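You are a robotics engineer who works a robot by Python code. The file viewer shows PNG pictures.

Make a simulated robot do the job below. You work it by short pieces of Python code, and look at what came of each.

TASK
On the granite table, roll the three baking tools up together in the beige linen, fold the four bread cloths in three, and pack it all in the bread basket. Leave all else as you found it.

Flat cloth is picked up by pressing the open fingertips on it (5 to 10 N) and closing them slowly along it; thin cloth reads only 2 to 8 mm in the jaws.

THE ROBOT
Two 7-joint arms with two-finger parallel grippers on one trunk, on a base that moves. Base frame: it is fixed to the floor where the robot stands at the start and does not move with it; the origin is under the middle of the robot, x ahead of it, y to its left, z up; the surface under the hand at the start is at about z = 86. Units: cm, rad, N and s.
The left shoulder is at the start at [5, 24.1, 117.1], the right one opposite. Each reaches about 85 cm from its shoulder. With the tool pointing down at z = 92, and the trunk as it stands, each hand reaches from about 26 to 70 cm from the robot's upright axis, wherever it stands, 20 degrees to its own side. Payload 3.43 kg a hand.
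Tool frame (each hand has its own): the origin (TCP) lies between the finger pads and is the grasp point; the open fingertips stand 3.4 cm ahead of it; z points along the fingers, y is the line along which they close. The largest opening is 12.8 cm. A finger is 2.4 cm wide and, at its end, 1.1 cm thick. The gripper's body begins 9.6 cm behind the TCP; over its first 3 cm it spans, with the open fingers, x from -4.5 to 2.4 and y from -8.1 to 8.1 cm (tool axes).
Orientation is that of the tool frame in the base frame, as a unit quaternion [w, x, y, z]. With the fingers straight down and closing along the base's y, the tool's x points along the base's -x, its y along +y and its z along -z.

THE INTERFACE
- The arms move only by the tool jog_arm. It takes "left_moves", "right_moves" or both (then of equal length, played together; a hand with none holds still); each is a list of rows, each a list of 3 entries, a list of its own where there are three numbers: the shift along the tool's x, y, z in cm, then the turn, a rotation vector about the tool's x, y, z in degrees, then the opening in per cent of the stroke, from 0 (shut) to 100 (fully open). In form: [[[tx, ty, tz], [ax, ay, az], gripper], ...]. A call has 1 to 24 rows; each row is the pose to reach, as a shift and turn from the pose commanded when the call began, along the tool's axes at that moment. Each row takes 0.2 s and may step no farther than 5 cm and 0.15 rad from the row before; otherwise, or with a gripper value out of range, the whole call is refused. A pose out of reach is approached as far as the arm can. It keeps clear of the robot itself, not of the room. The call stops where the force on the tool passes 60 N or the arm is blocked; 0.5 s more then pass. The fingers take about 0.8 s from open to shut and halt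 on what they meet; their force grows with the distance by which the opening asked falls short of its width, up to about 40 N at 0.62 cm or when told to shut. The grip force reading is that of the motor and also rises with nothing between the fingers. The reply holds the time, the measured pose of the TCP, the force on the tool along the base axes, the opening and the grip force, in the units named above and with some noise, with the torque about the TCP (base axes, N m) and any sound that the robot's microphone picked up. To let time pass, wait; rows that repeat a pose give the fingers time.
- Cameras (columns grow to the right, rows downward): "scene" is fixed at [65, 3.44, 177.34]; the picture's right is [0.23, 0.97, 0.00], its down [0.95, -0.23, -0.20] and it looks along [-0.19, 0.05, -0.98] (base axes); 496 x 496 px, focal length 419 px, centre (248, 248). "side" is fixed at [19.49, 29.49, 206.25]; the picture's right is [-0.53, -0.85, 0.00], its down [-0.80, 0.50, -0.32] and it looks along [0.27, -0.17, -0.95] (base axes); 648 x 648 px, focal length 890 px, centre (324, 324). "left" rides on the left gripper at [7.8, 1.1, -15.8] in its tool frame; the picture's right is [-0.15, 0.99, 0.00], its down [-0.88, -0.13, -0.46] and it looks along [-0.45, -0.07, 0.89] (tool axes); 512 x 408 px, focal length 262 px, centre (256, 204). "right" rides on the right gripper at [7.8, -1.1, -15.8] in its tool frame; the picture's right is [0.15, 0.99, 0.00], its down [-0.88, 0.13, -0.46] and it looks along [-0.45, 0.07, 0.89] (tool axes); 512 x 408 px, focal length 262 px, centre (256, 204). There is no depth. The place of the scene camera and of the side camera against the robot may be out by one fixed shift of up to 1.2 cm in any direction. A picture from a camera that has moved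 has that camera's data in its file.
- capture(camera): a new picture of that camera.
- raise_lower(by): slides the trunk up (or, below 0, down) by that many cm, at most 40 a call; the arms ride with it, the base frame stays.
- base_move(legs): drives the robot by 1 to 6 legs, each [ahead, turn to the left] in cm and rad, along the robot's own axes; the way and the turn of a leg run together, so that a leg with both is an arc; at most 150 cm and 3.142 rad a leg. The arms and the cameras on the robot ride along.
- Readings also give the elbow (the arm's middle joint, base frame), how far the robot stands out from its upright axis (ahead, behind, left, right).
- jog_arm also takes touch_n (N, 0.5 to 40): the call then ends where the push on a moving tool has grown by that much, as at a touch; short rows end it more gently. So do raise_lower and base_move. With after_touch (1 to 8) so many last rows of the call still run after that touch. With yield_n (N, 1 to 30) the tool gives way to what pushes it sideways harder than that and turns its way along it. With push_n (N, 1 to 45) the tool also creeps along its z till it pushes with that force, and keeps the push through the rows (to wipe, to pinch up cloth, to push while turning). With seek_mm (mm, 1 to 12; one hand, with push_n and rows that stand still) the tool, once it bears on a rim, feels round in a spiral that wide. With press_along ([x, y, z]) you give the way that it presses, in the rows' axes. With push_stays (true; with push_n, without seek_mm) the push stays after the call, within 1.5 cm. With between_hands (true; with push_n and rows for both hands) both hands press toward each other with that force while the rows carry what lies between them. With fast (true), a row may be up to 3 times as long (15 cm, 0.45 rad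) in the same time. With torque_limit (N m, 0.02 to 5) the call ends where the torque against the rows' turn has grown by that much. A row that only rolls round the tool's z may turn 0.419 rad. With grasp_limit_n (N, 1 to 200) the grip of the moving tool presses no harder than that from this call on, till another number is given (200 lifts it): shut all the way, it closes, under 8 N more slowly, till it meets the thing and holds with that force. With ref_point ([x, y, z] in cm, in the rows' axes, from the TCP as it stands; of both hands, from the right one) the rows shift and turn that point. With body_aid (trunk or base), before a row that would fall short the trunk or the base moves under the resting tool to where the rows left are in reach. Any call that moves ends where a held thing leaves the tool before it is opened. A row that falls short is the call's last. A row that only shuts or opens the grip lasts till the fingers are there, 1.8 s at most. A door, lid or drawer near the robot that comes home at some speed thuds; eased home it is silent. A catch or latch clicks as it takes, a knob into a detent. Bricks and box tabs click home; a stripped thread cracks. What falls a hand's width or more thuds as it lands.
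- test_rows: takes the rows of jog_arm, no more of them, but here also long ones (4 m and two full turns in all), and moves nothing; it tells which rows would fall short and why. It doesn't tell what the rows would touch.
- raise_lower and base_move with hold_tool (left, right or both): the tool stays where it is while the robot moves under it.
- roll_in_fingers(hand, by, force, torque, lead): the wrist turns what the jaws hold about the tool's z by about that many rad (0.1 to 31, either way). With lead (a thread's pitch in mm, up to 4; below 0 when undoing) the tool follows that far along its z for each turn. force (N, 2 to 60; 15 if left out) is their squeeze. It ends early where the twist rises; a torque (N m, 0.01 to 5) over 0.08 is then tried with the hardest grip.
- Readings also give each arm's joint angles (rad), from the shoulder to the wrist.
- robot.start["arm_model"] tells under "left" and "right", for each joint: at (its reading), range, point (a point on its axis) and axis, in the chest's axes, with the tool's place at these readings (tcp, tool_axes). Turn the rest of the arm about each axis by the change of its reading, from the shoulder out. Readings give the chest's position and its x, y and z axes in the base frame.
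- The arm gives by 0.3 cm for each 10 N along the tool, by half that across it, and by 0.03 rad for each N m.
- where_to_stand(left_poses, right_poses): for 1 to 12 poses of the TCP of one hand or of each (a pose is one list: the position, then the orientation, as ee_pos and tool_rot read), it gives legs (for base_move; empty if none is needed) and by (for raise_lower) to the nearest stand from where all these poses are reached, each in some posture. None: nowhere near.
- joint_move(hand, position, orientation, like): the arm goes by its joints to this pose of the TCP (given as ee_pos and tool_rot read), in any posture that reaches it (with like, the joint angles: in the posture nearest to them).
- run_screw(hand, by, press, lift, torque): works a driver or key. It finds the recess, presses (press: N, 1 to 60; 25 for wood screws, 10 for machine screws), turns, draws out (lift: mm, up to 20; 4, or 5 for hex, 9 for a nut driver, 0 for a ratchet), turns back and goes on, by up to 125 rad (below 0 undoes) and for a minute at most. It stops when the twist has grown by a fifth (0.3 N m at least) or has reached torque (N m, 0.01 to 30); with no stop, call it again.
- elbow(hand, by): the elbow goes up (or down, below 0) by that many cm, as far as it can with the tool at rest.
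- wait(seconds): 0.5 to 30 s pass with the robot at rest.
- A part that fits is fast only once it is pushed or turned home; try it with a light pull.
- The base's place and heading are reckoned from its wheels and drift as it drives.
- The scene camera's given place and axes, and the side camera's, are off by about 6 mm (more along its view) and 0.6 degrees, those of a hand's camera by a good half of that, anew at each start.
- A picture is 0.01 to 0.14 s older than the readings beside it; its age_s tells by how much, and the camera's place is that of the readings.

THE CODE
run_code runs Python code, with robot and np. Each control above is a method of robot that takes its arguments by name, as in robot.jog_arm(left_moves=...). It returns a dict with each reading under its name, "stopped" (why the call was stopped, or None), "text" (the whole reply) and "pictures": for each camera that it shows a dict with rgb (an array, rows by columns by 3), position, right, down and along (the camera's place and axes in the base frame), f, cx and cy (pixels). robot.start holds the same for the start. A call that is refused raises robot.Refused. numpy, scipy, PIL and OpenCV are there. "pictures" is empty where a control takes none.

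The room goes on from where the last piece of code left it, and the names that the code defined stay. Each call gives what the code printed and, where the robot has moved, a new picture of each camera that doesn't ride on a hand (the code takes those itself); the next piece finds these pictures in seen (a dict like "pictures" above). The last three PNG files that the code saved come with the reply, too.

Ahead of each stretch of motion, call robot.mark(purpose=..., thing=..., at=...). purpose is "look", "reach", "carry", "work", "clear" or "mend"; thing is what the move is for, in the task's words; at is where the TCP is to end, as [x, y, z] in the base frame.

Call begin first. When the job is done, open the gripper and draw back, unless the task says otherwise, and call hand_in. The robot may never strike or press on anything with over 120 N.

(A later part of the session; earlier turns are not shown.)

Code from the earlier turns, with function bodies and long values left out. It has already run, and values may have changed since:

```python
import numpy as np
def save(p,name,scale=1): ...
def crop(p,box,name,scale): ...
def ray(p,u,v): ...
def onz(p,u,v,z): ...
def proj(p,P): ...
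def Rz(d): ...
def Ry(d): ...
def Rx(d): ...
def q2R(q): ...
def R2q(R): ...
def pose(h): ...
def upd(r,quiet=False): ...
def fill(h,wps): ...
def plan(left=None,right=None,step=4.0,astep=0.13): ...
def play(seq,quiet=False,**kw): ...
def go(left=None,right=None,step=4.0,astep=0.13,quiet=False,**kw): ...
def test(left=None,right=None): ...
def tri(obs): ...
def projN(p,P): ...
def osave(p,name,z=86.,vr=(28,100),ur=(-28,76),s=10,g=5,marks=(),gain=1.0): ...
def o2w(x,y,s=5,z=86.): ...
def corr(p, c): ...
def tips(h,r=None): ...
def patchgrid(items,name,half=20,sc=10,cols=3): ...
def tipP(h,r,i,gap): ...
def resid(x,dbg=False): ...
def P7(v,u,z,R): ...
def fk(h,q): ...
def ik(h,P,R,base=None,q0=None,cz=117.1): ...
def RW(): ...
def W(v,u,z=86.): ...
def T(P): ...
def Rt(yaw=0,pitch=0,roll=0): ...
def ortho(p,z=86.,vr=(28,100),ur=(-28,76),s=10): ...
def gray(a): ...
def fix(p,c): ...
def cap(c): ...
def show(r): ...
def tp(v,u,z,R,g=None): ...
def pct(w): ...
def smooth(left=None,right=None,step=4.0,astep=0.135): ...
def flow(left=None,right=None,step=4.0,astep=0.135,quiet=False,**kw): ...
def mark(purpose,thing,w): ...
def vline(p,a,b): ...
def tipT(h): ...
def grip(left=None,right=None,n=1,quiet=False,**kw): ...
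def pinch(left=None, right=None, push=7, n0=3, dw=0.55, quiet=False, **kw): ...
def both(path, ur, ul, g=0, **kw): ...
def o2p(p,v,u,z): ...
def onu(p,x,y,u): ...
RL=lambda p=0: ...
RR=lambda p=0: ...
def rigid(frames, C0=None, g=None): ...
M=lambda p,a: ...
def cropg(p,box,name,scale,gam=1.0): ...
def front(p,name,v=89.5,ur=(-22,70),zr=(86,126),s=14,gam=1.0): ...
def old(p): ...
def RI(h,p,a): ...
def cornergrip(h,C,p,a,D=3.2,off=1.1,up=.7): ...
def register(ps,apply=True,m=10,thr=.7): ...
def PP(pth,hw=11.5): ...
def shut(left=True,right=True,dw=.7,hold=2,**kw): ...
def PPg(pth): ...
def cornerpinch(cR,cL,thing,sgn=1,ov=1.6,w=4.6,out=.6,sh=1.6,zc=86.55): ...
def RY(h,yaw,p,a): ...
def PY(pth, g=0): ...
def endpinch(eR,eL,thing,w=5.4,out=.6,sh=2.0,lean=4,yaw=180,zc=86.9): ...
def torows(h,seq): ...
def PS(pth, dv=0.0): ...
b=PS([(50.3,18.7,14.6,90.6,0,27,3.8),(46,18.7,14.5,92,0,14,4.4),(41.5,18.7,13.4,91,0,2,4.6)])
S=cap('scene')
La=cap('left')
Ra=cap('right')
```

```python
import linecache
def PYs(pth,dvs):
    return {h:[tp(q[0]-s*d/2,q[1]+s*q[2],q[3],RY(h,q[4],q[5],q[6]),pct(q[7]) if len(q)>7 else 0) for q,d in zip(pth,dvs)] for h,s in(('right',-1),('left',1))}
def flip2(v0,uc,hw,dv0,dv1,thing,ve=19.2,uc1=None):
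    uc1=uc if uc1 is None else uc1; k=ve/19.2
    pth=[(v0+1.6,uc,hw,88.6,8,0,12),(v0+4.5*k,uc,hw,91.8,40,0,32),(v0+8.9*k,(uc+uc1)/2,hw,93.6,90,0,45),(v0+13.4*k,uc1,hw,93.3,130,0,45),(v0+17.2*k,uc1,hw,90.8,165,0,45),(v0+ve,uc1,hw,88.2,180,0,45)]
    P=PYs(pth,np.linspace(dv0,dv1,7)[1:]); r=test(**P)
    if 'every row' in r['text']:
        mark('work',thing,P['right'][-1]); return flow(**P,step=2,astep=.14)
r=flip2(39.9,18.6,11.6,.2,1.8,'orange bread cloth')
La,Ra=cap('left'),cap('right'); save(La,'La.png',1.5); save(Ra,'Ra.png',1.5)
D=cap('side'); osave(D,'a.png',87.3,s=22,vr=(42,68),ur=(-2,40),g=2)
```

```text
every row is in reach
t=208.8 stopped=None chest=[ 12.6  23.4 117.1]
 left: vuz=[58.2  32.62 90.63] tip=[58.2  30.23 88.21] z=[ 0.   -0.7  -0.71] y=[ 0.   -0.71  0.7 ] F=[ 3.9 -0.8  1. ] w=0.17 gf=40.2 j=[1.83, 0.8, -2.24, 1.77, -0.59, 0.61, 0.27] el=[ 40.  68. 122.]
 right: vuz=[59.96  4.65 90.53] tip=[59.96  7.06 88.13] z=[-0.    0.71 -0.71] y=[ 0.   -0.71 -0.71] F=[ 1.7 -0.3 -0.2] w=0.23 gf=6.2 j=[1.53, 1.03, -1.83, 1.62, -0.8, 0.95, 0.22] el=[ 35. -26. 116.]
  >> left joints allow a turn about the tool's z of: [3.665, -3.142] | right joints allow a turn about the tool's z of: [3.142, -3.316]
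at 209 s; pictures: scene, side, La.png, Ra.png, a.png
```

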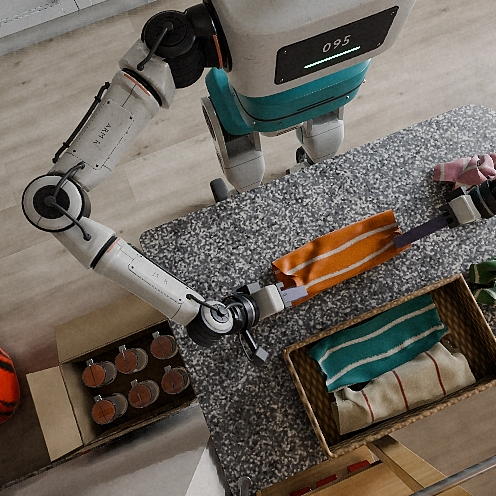

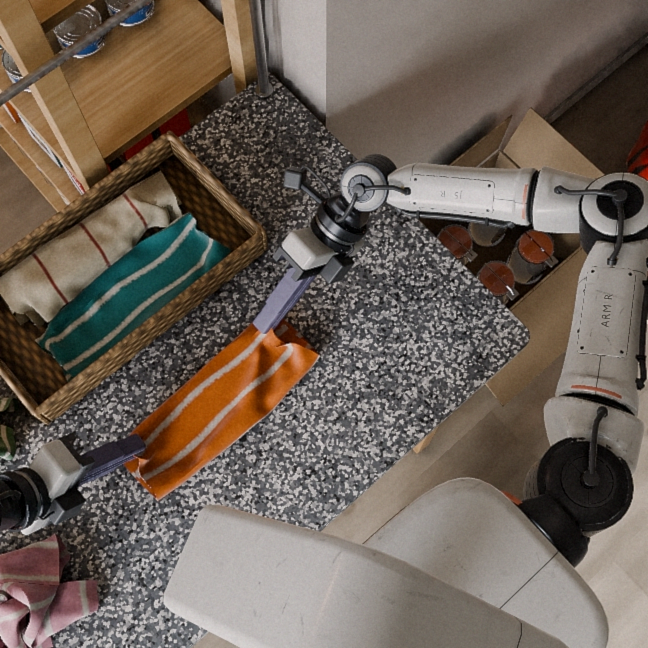

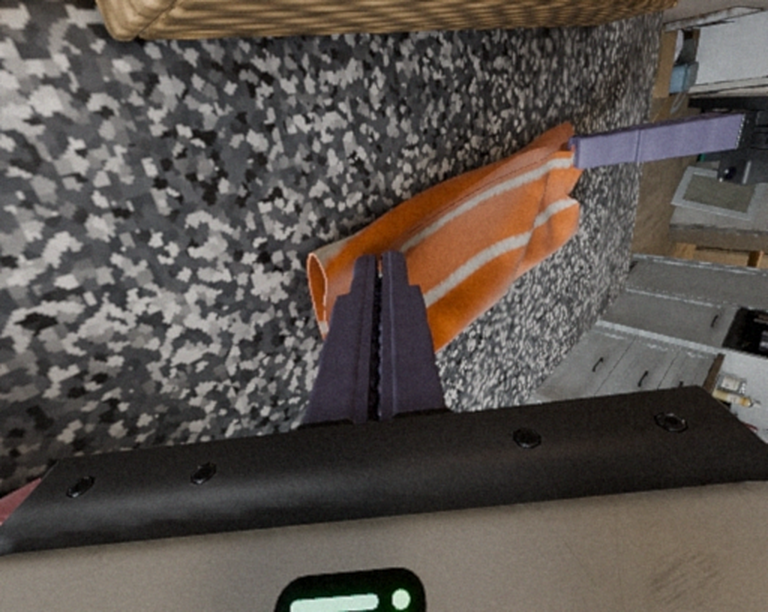

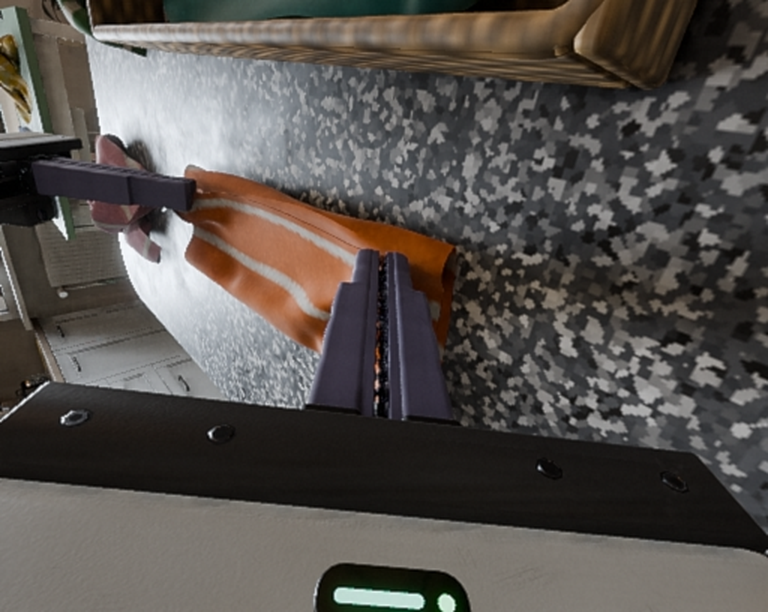

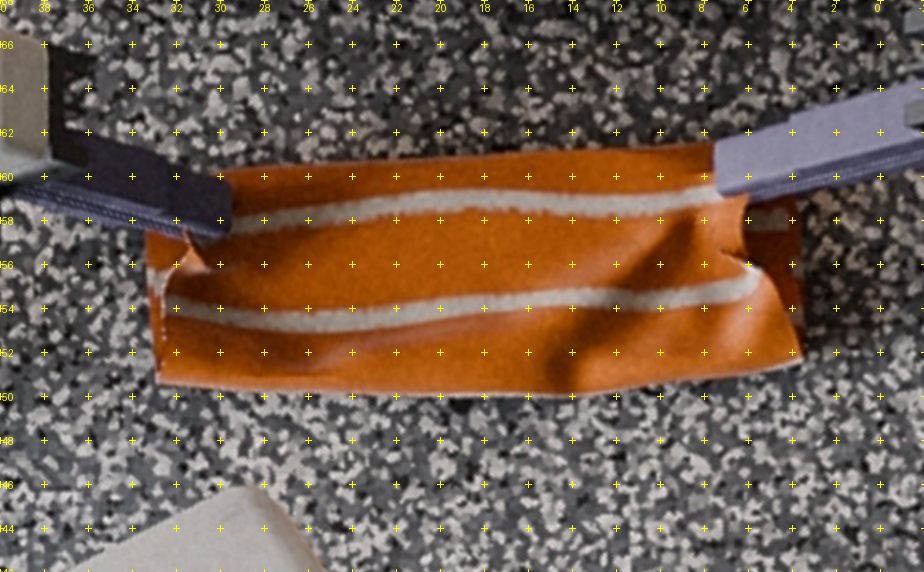

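```python
def release2(ve,uc,dv,vm,thing,dvm=0):
    P=PYs([(ve,uc,11.7,88.2,180,0,45,0),(ve,uc,11.8,88.5,180,0,45,1.6),(ve,uc,12.0,88.8,180,0,45,2.8),(ve,uc,12.3,88.9,180,0,45,2.8)],[dv]*4)
    play(P,quiet=True)
    P=PYs([(ve-.1,uc,15,89.8,180,0,42,2.8),((ve+vm)/2,uc,16,92.5,180,0,25,4),(vm,uc,13.5,92,180,0,5,5.4)],[dv,(dv+dvm)/2,dvm])
    mark('clear',thing,P['right'][-1]); return flow(**P,step=[1.4,2.5,3],astep=.14)
r=release2(59.4,18.6,1.6,55.8,'orange bread cloth',1.0)
La,Ra=cap('left'),cap('right')
D=cap('side'); osave(D,'a.png',87.0,s=22,vr=(42,68),ur=(-2,40),g=2); osave(La,'Lo.png',86.6,s=22,vr=(42,68),ur=(-2,40),g=2); osave(Ra,'Ro.png',86.6,s=22,vr=(42,68),ur=(-2,40),g=2)
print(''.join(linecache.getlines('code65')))
```

```text
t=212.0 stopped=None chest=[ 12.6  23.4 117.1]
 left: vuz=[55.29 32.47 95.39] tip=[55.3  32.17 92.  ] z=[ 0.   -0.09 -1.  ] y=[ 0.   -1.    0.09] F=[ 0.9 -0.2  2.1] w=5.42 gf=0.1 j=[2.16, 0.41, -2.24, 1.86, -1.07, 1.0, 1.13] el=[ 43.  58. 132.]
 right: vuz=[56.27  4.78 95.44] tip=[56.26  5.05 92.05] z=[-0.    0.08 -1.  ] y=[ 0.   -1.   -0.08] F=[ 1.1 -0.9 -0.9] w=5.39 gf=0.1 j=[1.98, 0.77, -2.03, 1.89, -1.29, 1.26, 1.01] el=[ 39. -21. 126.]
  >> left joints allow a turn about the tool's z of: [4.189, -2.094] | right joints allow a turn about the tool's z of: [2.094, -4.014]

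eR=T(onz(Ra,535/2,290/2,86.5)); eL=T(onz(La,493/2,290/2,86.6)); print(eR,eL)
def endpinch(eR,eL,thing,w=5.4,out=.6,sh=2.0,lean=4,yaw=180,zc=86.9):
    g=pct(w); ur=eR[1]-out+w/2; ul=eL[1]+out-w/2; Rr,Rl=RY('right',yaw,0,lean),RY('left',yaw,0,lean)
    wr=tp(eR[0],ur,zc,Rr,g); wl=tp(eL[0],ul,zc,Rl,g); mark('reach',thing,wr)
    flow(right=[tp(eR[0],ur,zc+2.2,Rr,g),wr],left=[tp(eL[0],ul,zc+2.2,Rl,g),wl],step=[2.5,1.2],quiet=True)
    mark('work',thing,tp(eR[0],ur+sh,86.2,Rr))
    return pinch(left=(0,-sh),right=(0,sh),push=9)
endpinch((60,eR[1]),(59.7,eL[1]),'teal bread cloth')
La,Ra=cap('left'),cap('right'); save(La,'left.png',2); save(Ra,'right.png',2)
at 212 s; pictures: scene, side, a.png, Lo.png, Ro.png
```

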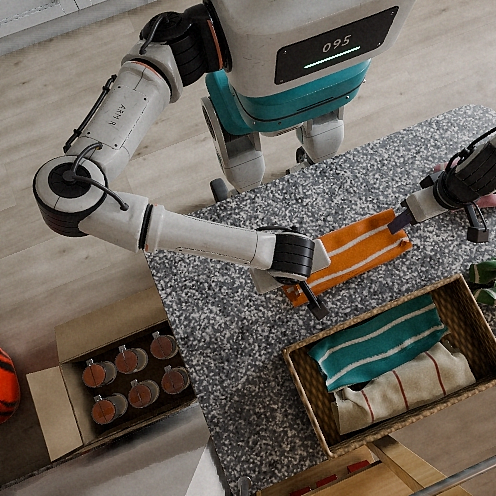

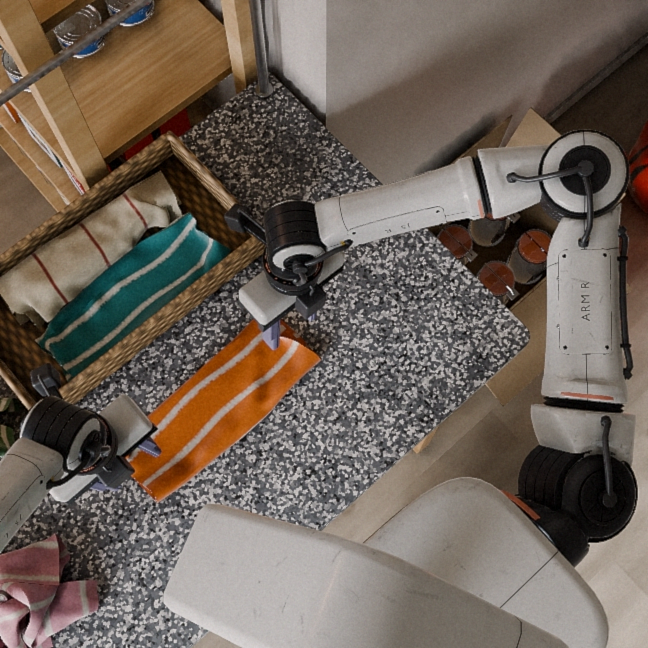

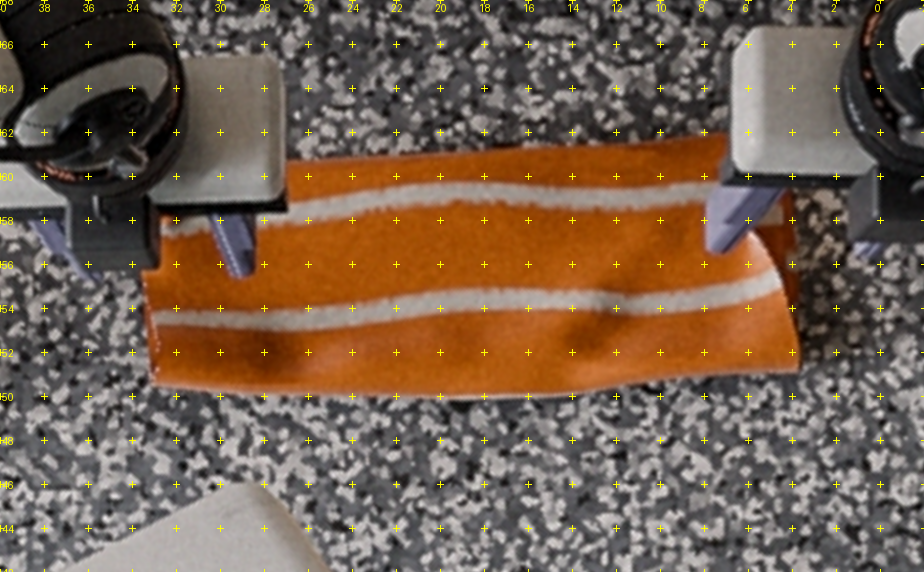

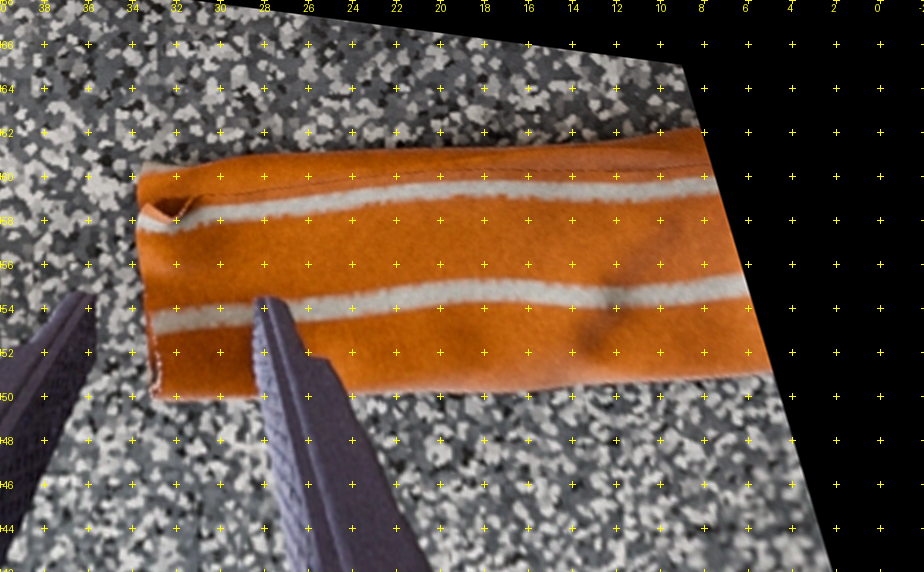

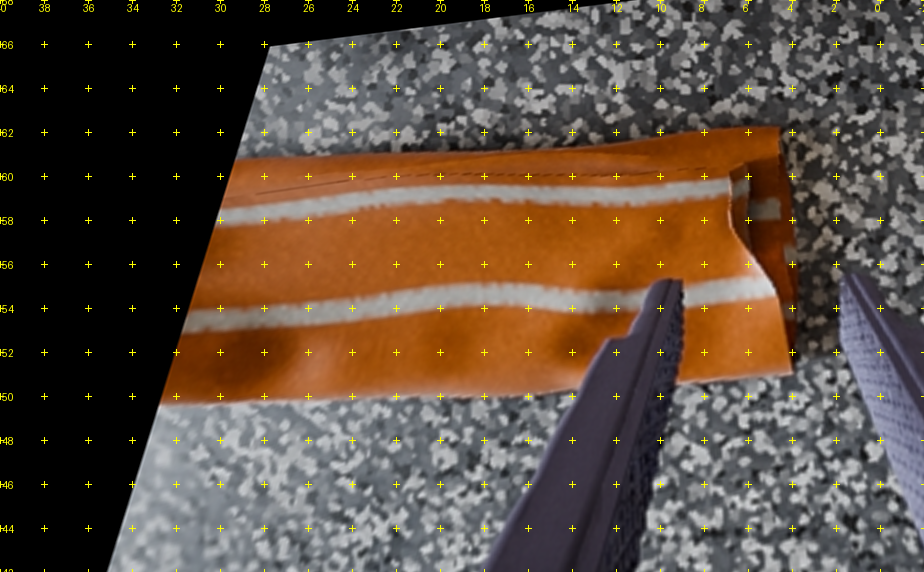

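```python
r=endpinch((56.2,3.9),(55.2,33.6),'orange bread cloth')
if min(r['left_opening'] if 'left_opening' in r else 1, 1)>0: pass
print([k for k in r.keys()])
La,Ra=cap('left'),cap('right'); save(La,'La.png',1.5); save(Ra,'Ra.png',1.5)
```

```text
t=216.6 stopped=None chest=[ 12.5  23.4 117.1]
 left: vuz=[55.21 29.53 89.94] tip=[55.23 29.26 86.55] z=[ 0.01 -0.08 -1.  ] y=[-0.01 -1.    0.08] F=[ 1.6  0.3 11.6] w=0.29 gf=39.9 j=[2.01, 0.31, -2.22, 1.81, -1.2, 0.94, 1.24] el=[ 45.  55. 129.]
 right: vuz=[56.25  7.83 89.56] tip=[56.28  8.07 86.17] z=[ 0.01  0.07 -1.  ] y=[-0.   -1.   -0.07] F=[ 2.7 -1.5  6.7] w=0.67 gf=17.9 j=[1.86, 0.66, -2.07, 1.87, -1.41, 1.14, 1.12] el=[ 42. -18. 123.]
  >> left joints allow a turn about the tool's z of: [4.189, -1.92] | right joints allow a turn about the tool's z of: [2.094, -4.014]
['stopped', 'text', 'time_s', 'left_ee_pos', 'left_tool_rot', 'left_contact_force', 'left_mean force', 'left_wrist_torque', 'left_grip_width', 'left_gripper_force', 'left_joint angles', 'left_elbow', 'right_ee_pos', 'right_tool_rot', 'right_contact_force', 'right_mean force', 'right_wrist_torque', 'right_grip_width', 'right_gripper_force', 'right_joint angles', 'right_elbow', "left joints allow a turn about the tool's z of", "right joints allow a turn about the tool's z of", 'trunk travel left (down, up)', 'robot x, y, heading', 'stands out', 'chest position', 'chest axes', 'pictures']
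at 217 s; pictures: scene, side, La.png, Ra.png
```

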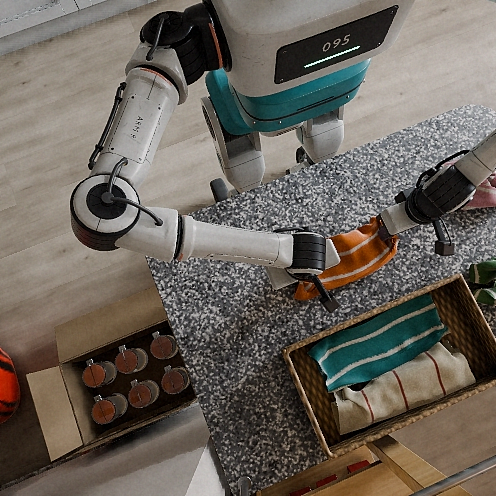

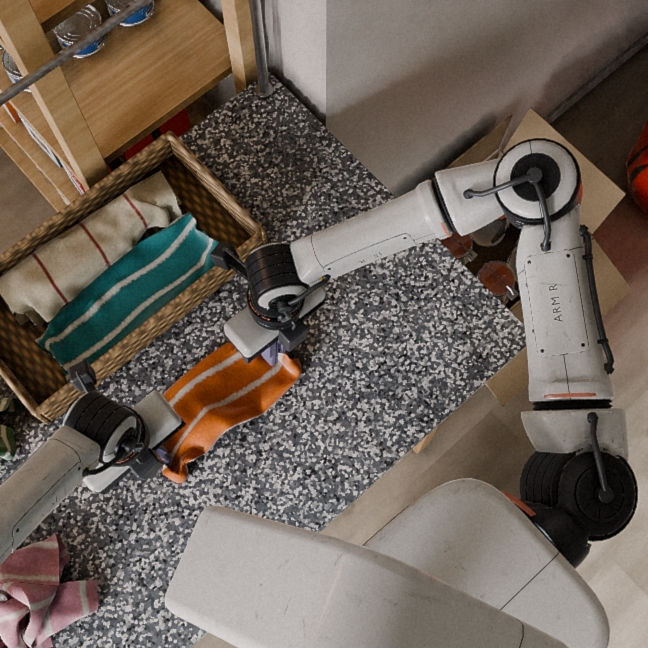

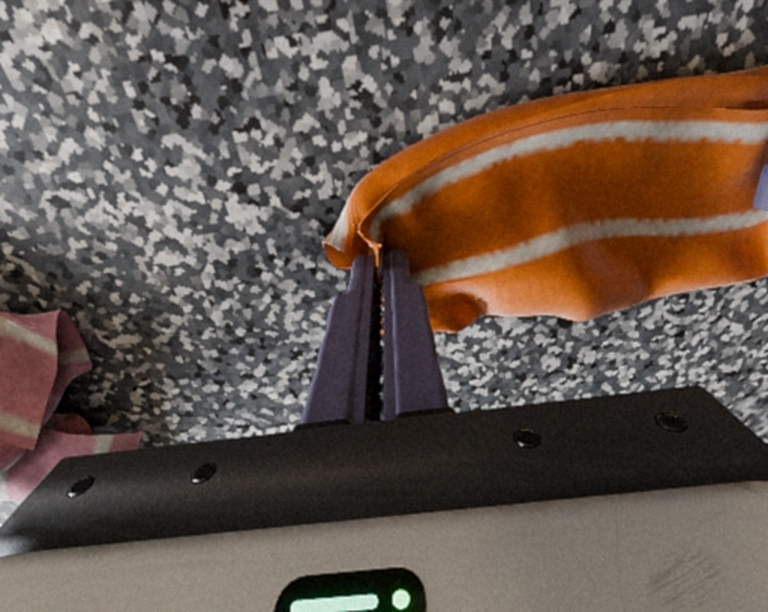

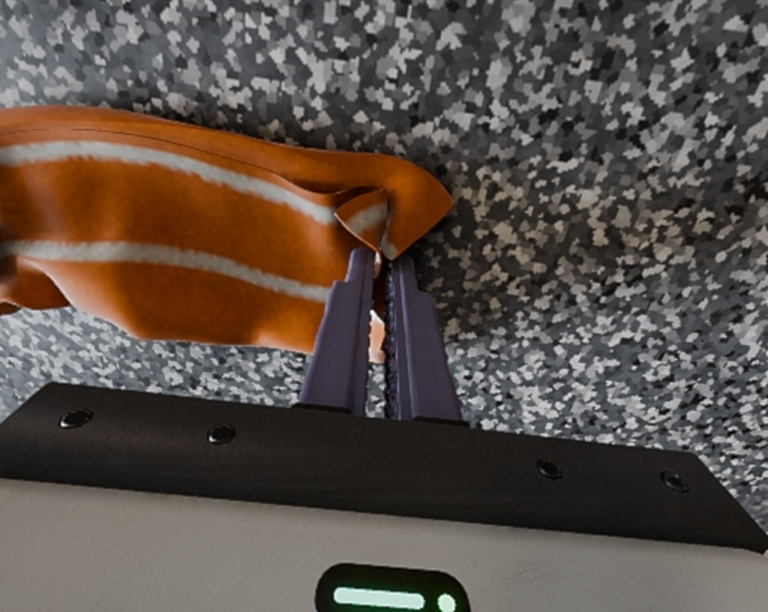

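```python
P=PYs([(55.8,18.6,10.7,88.6,180,0,6),(57,18.5,10.9,94,180,2,14),(63,18.4,11,97.3,180,3,14),(73,18.0,11.1,97.5,180,5,12),(76,17.8,11.2,94,180,4,10)],[1,.8,.5,.2,0])
mark('carry','orange bread cloth',tp(76,6.5,89.8,RY('right',180,3,8))); r=flow(**P,step=[1.2,2.2,2.5,3,2.5])
La,Ra=cap('left'),cap('right'); save(La,'La.png',1.5); save(Ra,'Ra.png',1.5)
D=cap('side'); osave(D,'a.png',91,s=22,vr=(64,94),ur=(-4,42),g=2)
```

```text
t=220.2 stopped=None chest=[ 12.6  23.4 117.1]
 left: vuz=[75.72 29.65 96.69] tip=[75.94 29.08 93.35] z=[ 0.06 -0.17 -0.98] y=[-0.01 -0.99  0.17] F=[ 1.3 -1.7 -0.9] w=0.26 gf=40.1 j=[1.78, 0.09, -2.01, 0.74, -1.01, 1.3, 0.55] el=[ 48.  48. 123.]
 right: vuz=[75.73  6.09 96.76] tip=[75.95  6.68 93.42] z=[ 0.06  0.17 -0.98] y=[ 0.02 -0.98 -0.17] F=[1.1 0.2 0.2] w=0.38 gf=39.9 j=[1.75, 0.36, -1.88, 0.88, -1.16, 1.35, 0.45] el=[ 47. -10. 122.]
  >> left joints allow a turn about the tool's z of: [3.491, -2.618] | right joints allow a turn about the tool's z of: [2.618, -3.491]
at 220 s; pictures: scene, side, La.png, Ra.png, a.png
```

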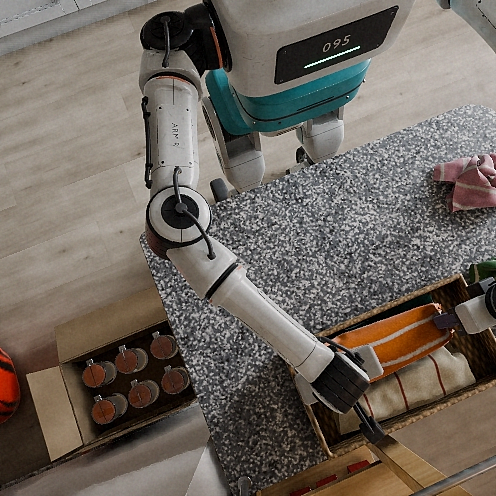

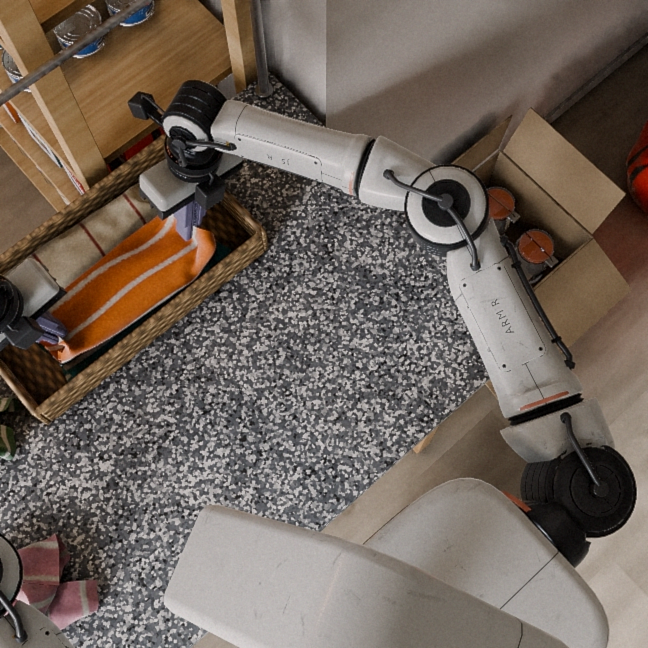

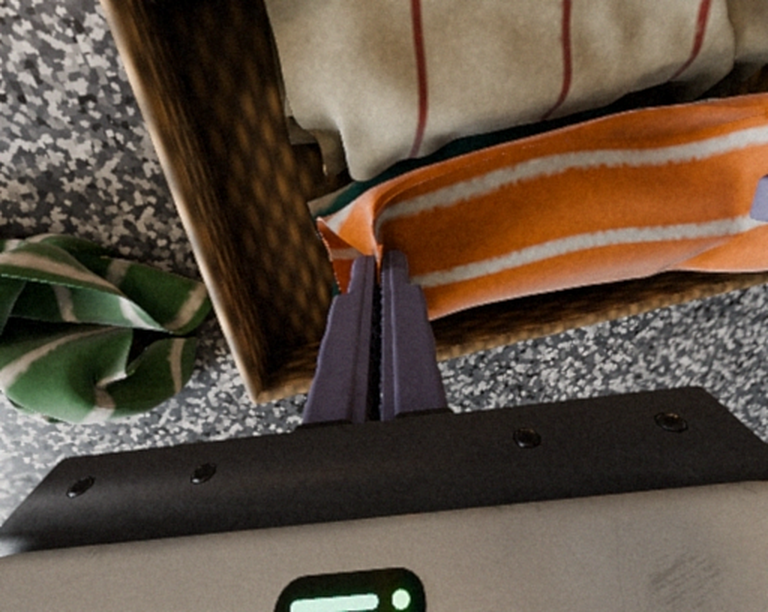

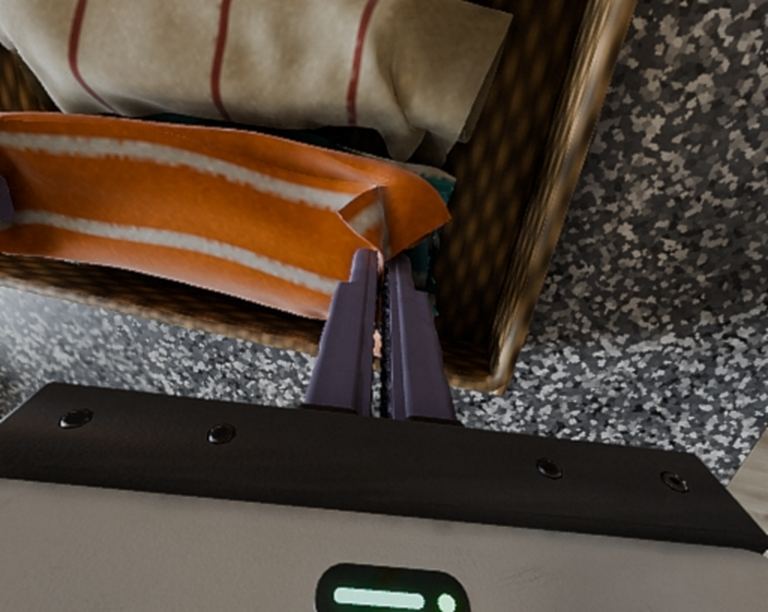

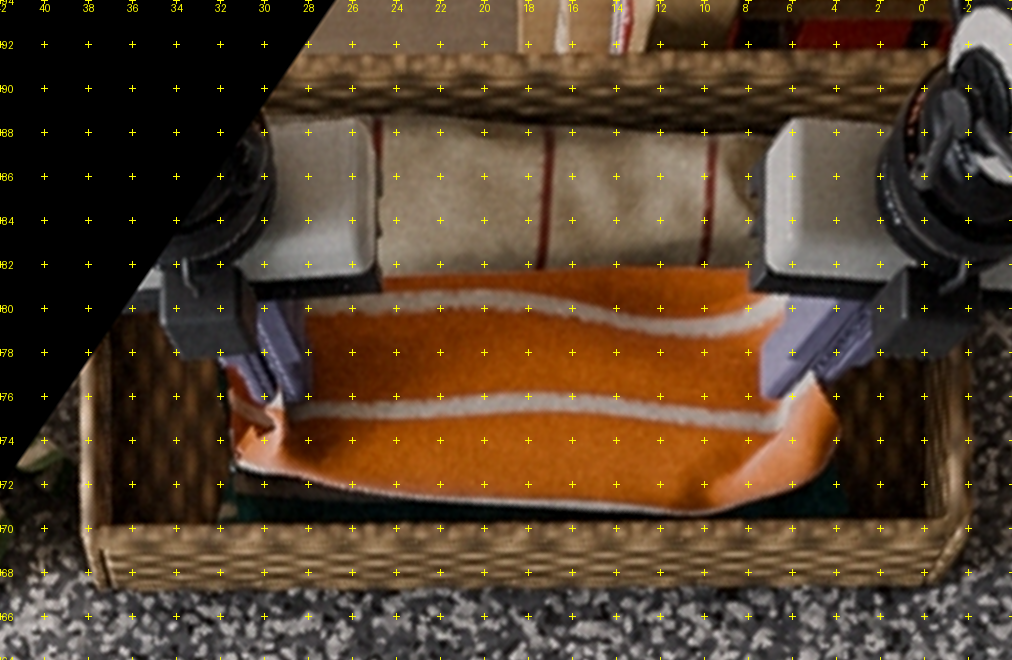

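```python
def setdown(v,uc,z,thing):
    P=PY([(v,uc,11.3,z,180,3,8)]); mark('carry',thing,P['right'][-1]); flow(**P,step=1.5,quiet=True)
    mark('clear',thing,PY([(v-1.3,uc,13,98,180,4,3,4)])['right'][0])
    return play(PY([(v-.1,uc,11.7,z,180,3,7,1.4),(v-.1,uc,12.2,z+.1,180,3,5,2.7),(v-.1,uc,12.8,z+.2,180,3,3,4),(v-.1,uc,12.9,z+.3,180,3,3,4),(v-.1,uc,13,z+.9,180,3,3,4),(v-.1,uc,13.1,z+2.7,180,3,3,4),(v-.4,uc,13.1,z+5.7,180,4,3,4),(v-1.3,uc,13,z+8.7,180,4,3,4)]))
r=setdown(75.8,17.8,89.2,'orange bread cloth')
La,Ra=cap('left'),cap('right'); save(La,'La.png',2); save(Ra,'Ra.png',2)
D=cap('side'); osave(D,'a.png',89,s=22,vr=(64,94),ur=(-4,42),g=2)
```

```text
t=223.4 stopped=None chest=[ 12.6  23.4 117.1]
 left: vuz=[ 74.27  30.92 101.26] tip=[74.5  30.77 97.87] z=[ 0.07 -0.05 -1.  ] y=[-0.   -1.    0.05] F=[ 1.7 -1.2  0.9] w=3.94 gf=0.0 j=[1.91, 0.08, -2.09, 0.81, -0.99, 1.4, 0.62] el=[ 47.  48. 126.]
 right: vuz=[ 74.36   4.54 101.33] tip=[74.59  4.73 97.94] z=[ 0.07  0.05 -1.  ] y=[ 0.01 -1.   -0.05] F=[ 0.9  0.1 -0.9] w=4.0 gf=0.1 j=[1.88, 0.37, -1.94, 0.96, -1.18, 1.44, 0.52] el=[ 46. -10. 125.]
  >> left joints allow a turn about the tool's z of: [3.665, -2.443] | right joints allow a turn about the tool's z of: [2.618, -3.491]
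at 223 s; pictures: scene, side, La.png, Ra.png, a.png
```

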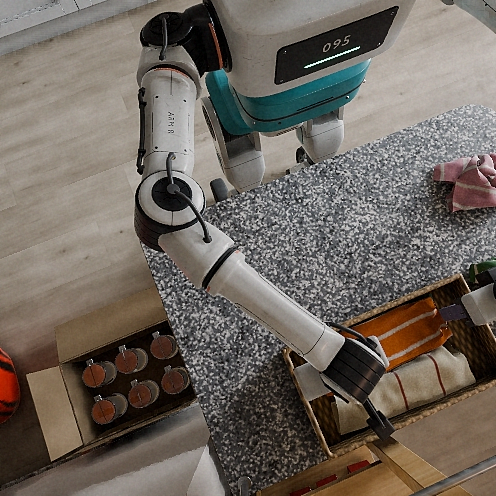

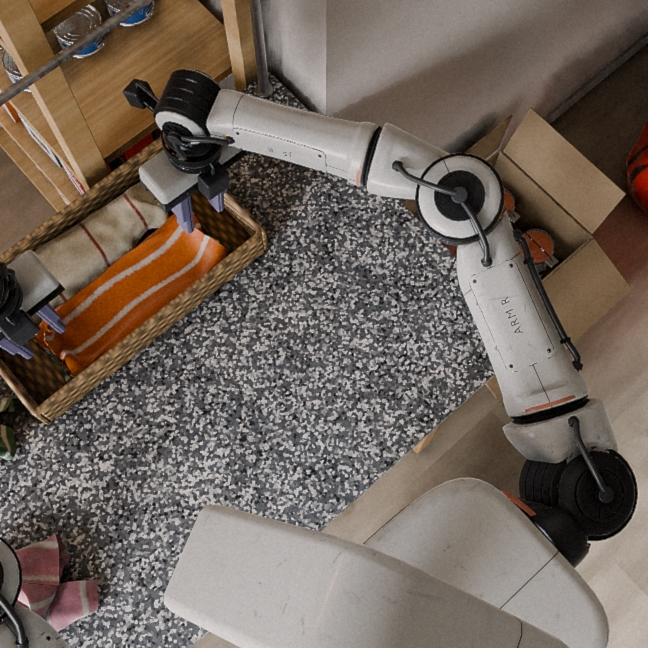

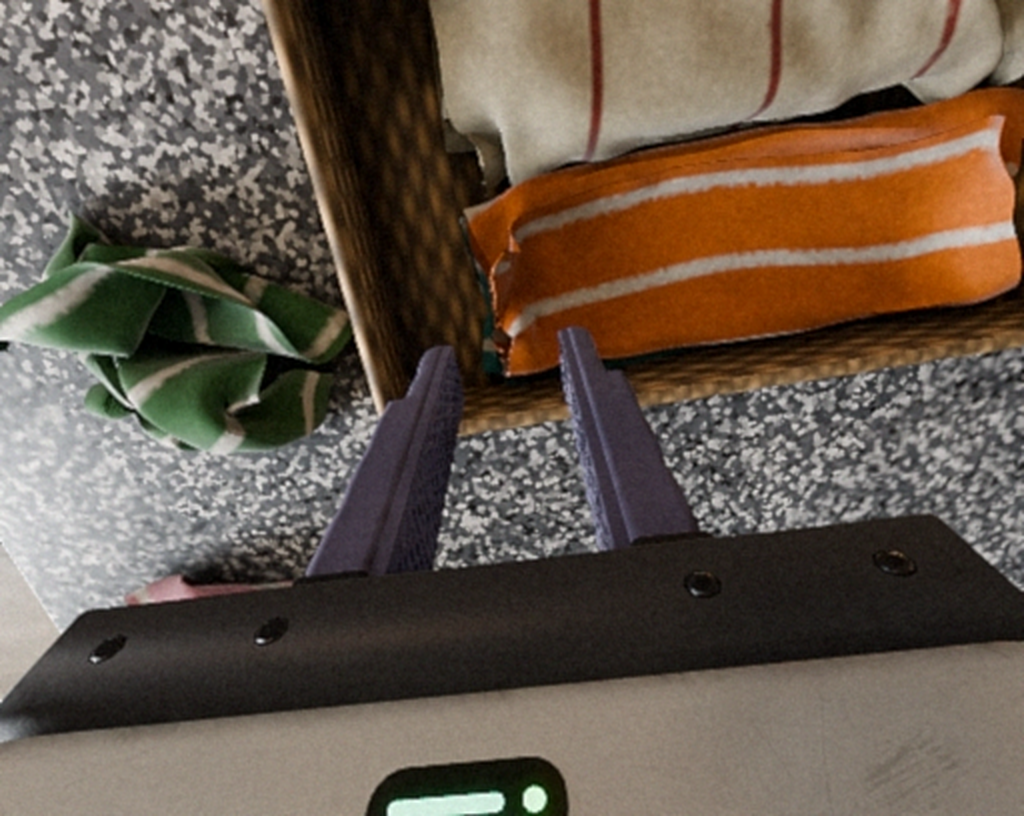

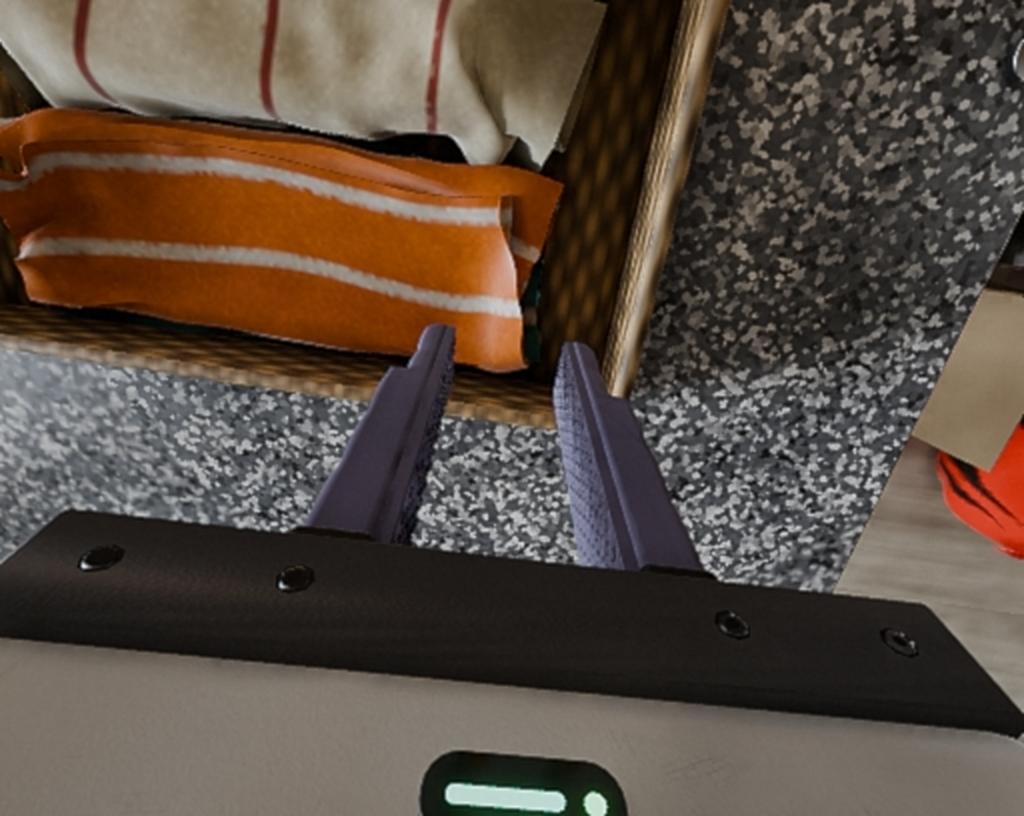

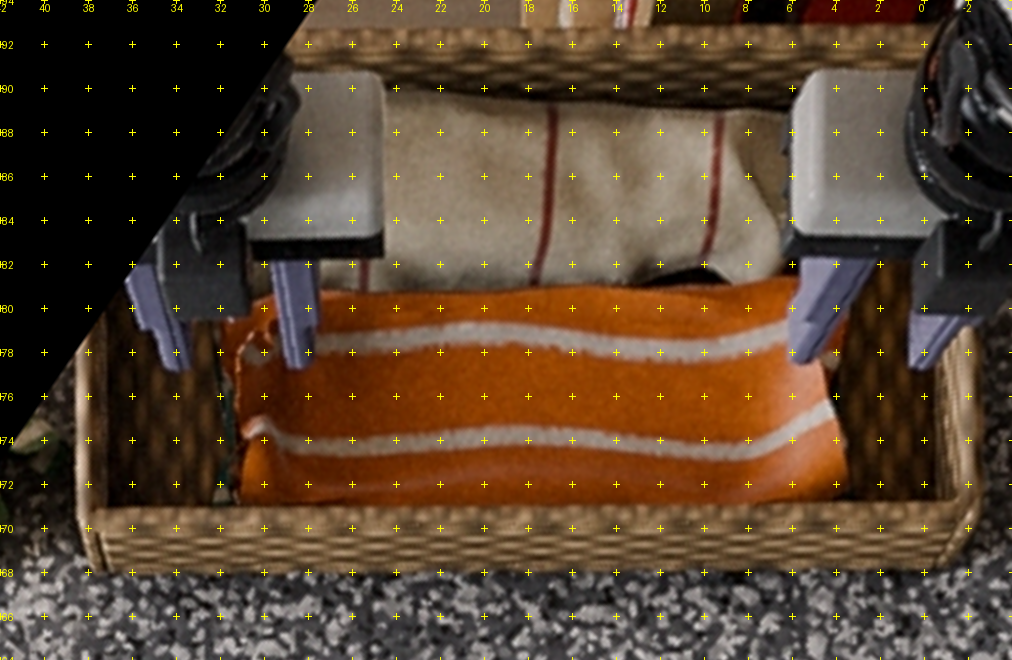

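```python
Lgreen=La
S=cap('scene'); D=cap('side')
cropg(S,(416,135,496,225),'S.png',10,0.8); cropg(D,(0,515,130,648),'D.png',7,0.8)
osave(S,'So.png',86.5,s=30,vr=(38,64),ur=(38,66),g=2)
```

```text
at 223 s; pictures: S.png, D.png, So.png
```

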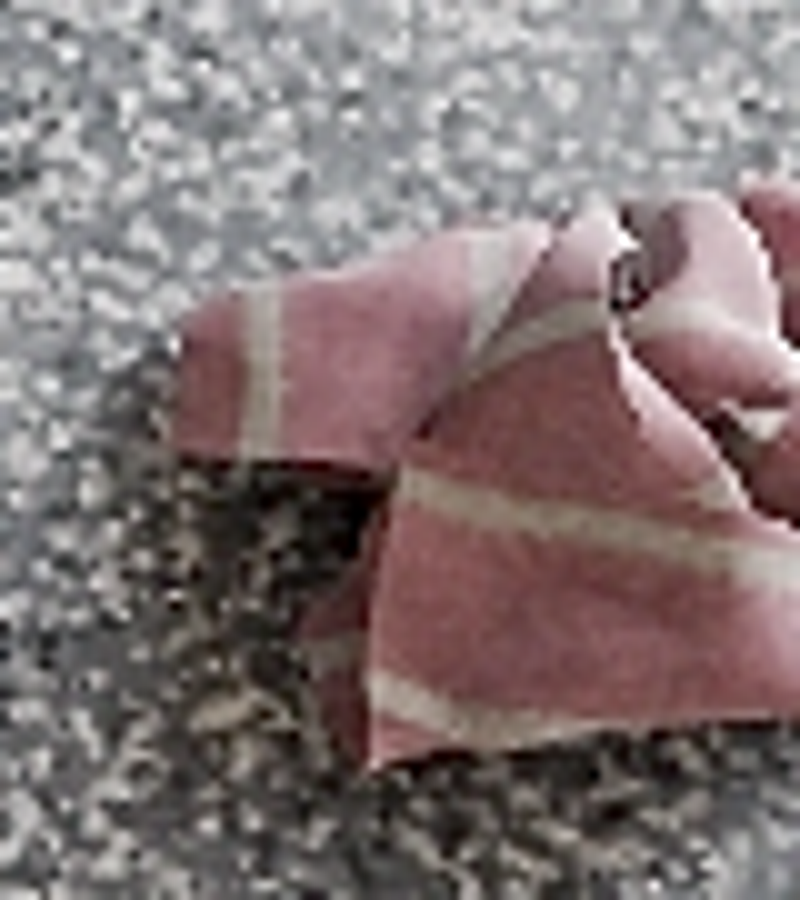

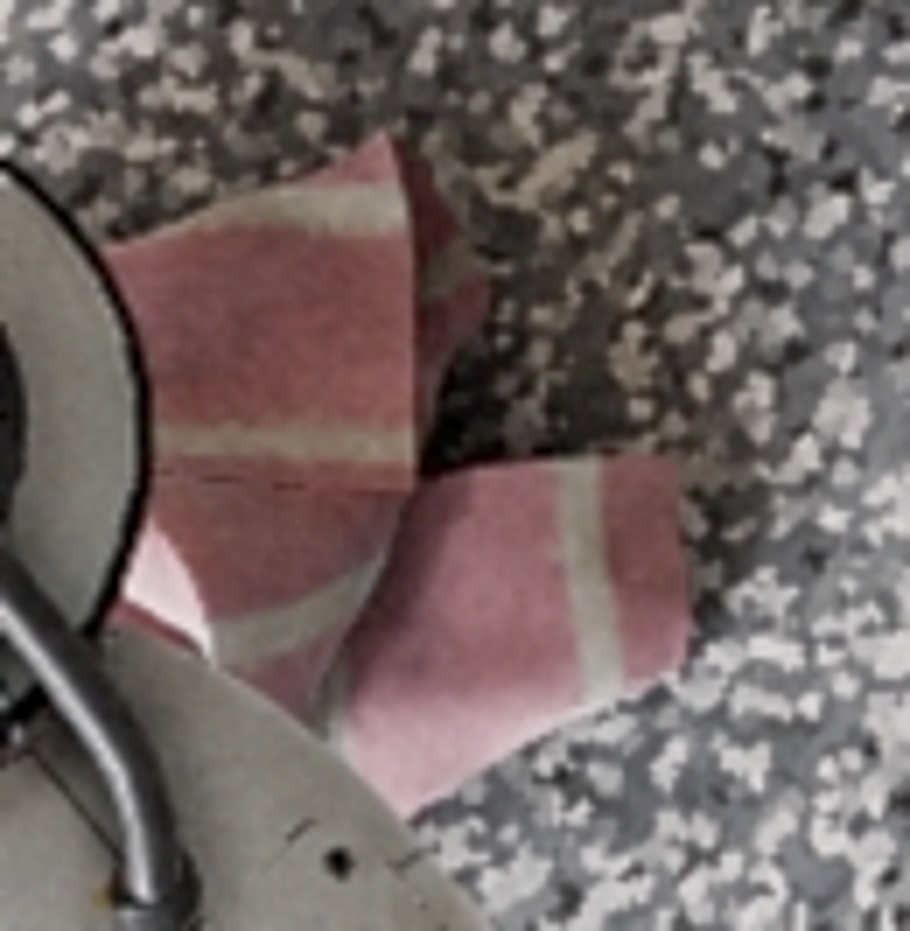

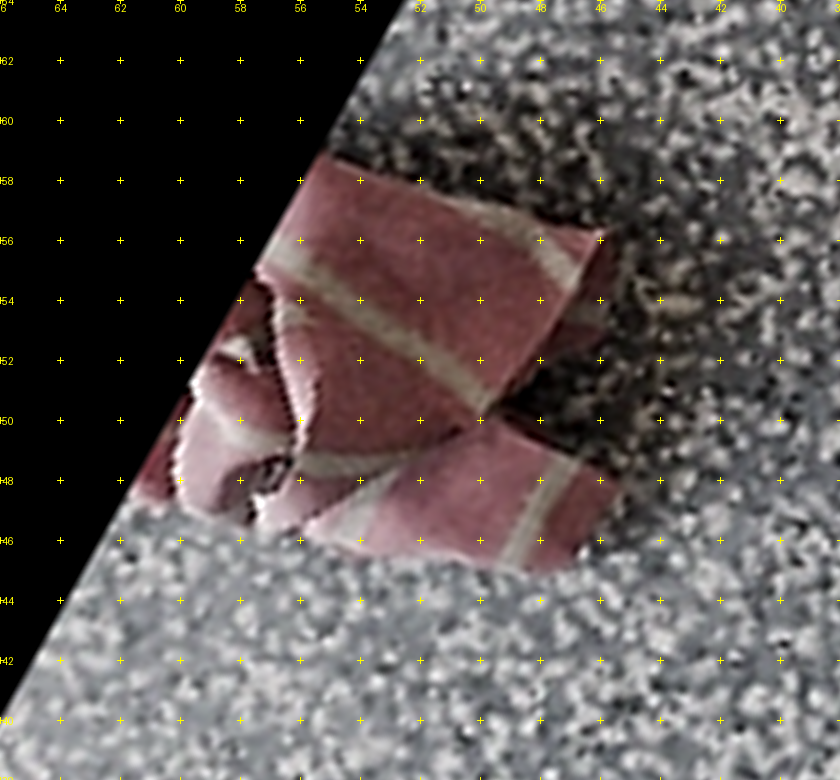

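```python
def t2(s,d):
    a=tri([(S,416+s[0]/10,135+s[1]/10),(D,d[0]/7,515+d[1]/7)]); return np.round(T(a[0]),1),np.round(a[1],1).tolist()
print('A',t2((405,450),(413,490)))
print('A stripe',t2((400,485),(413,443)))
print('fold',t2((373,772),(390,130)))
print('stripe2',t2((372,690),(405,210)))
print('B',t2((165,455),(680,458)))
print('B stripe',t2((260,458),(580,460)))
print('B hem end',t2((185,320),(687,665)))
print('B stripe other',t2((262,288),(605,698)))
```

```text
A (array([50.2, 48.8, 88.7]), [[-0.2, -0.1], [-0.3, -0.0]])
A stripe (array([50.9, 48.3, 88.7]), [[-0.2, -0.1], [-0.3, -0.0]])
fold (array([56.3, 45.7, 86.6]), [[-0.5, -0.2], [-0.9, -0.2]])
stripe2 (array([54.7, 46.2, 87.4]), [[-0.3, -0.1], [-0.5, -0.1]])
B (array([47.9, 45.1, 86.5]), [[0.0, 0.0], [0.0, 0.0]])
B stripe (array([48.9, 46.4, 87.5]), [[-0.3, -0.1], [-0.5, -0.1]])
B hem end (array([45. , 47.3, 86. ]), [[-0.2, -0.1], [-0.4, -0.1]])
B stripe other (array([45.2, 48.5, 87.3]), [[-0.1, -0.0], [-0.3, -0.0]])
at 223 s; pictures: none, as the robot has not moved
```

```python
B=np.array([47.9,45.1]); s_=np.array([.5,.866]); h_=np.array([-.866,.5])
w=3.6; c=B+(w/2-.6)*s_+.7*h_
RL=Rt(150,0,0)
wl=[tp(66,36,99,Rt(170,2,0),pct(w)),tp(c[0]+1,c[1]-.5,95,RL,pct(w)),tp(c[0],c[1],91.5,RL,pct(w))]
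wr=[tp(67,4,101,RY('right',150,2,25),pct(4.5)),tp(58,4,103,RY('right',105,0,60),pct(4.5)),tp(55,5,103,RY('right',90,0,75),pct(4.5))]
r=test(left=wl,right=wr)
if 'every row' in r['text']:
    mark('reach','pink bread cloth',wl[-1]); r=flow(left=wl,right=wr,step=3.5)
    La,Ra=cap('left'),cap('right'); save(La,'La.png',2); save(Ra,'Ra.png',2)
    osave(La,'Lo.png',86.5,s=30,vr=(38,62),ur=(38,66),g=2)
```

```text
every row is in reach
t=226.9 stopped=None chest=[ 12.6  23.4 117. ]
 left: vuz=[47.92 46.55 94.86] tip=[47.92 46.55 91.46] z=[ 0. -0. -1.] y=[-0.5  -0.87  0.  ] F=[-0.4 -1.9  3.9] w=3.65 gf=0.0 j=[2.12, 0.98, -2.15, 2.24, -1.4, 1.31, 0.62] el=[ 34.  72. 126.]
 right: vuz=[ 55.03   1.8  103.89] tip=[ 55.04   5.08 103.01] z=[ 0.    0.97 -0.26] y=[ 1. -0. -0.] F=[ 1.2 -0.5 -1.4] w=4.58 gf=0.0 j=[1.28, 1.32, -1.45, 1.71, -0.31, 1.16, -1.62] el=[ 27. -30. 114.]
  >> left joints allow a turn about the tool's z of: [3.491, -2.443] | right joints allow a turn about the tool's z of: [4.887, -1.396]
at 227 s; pictures: scene, side, La.png, Ra.png, Lo.png
```

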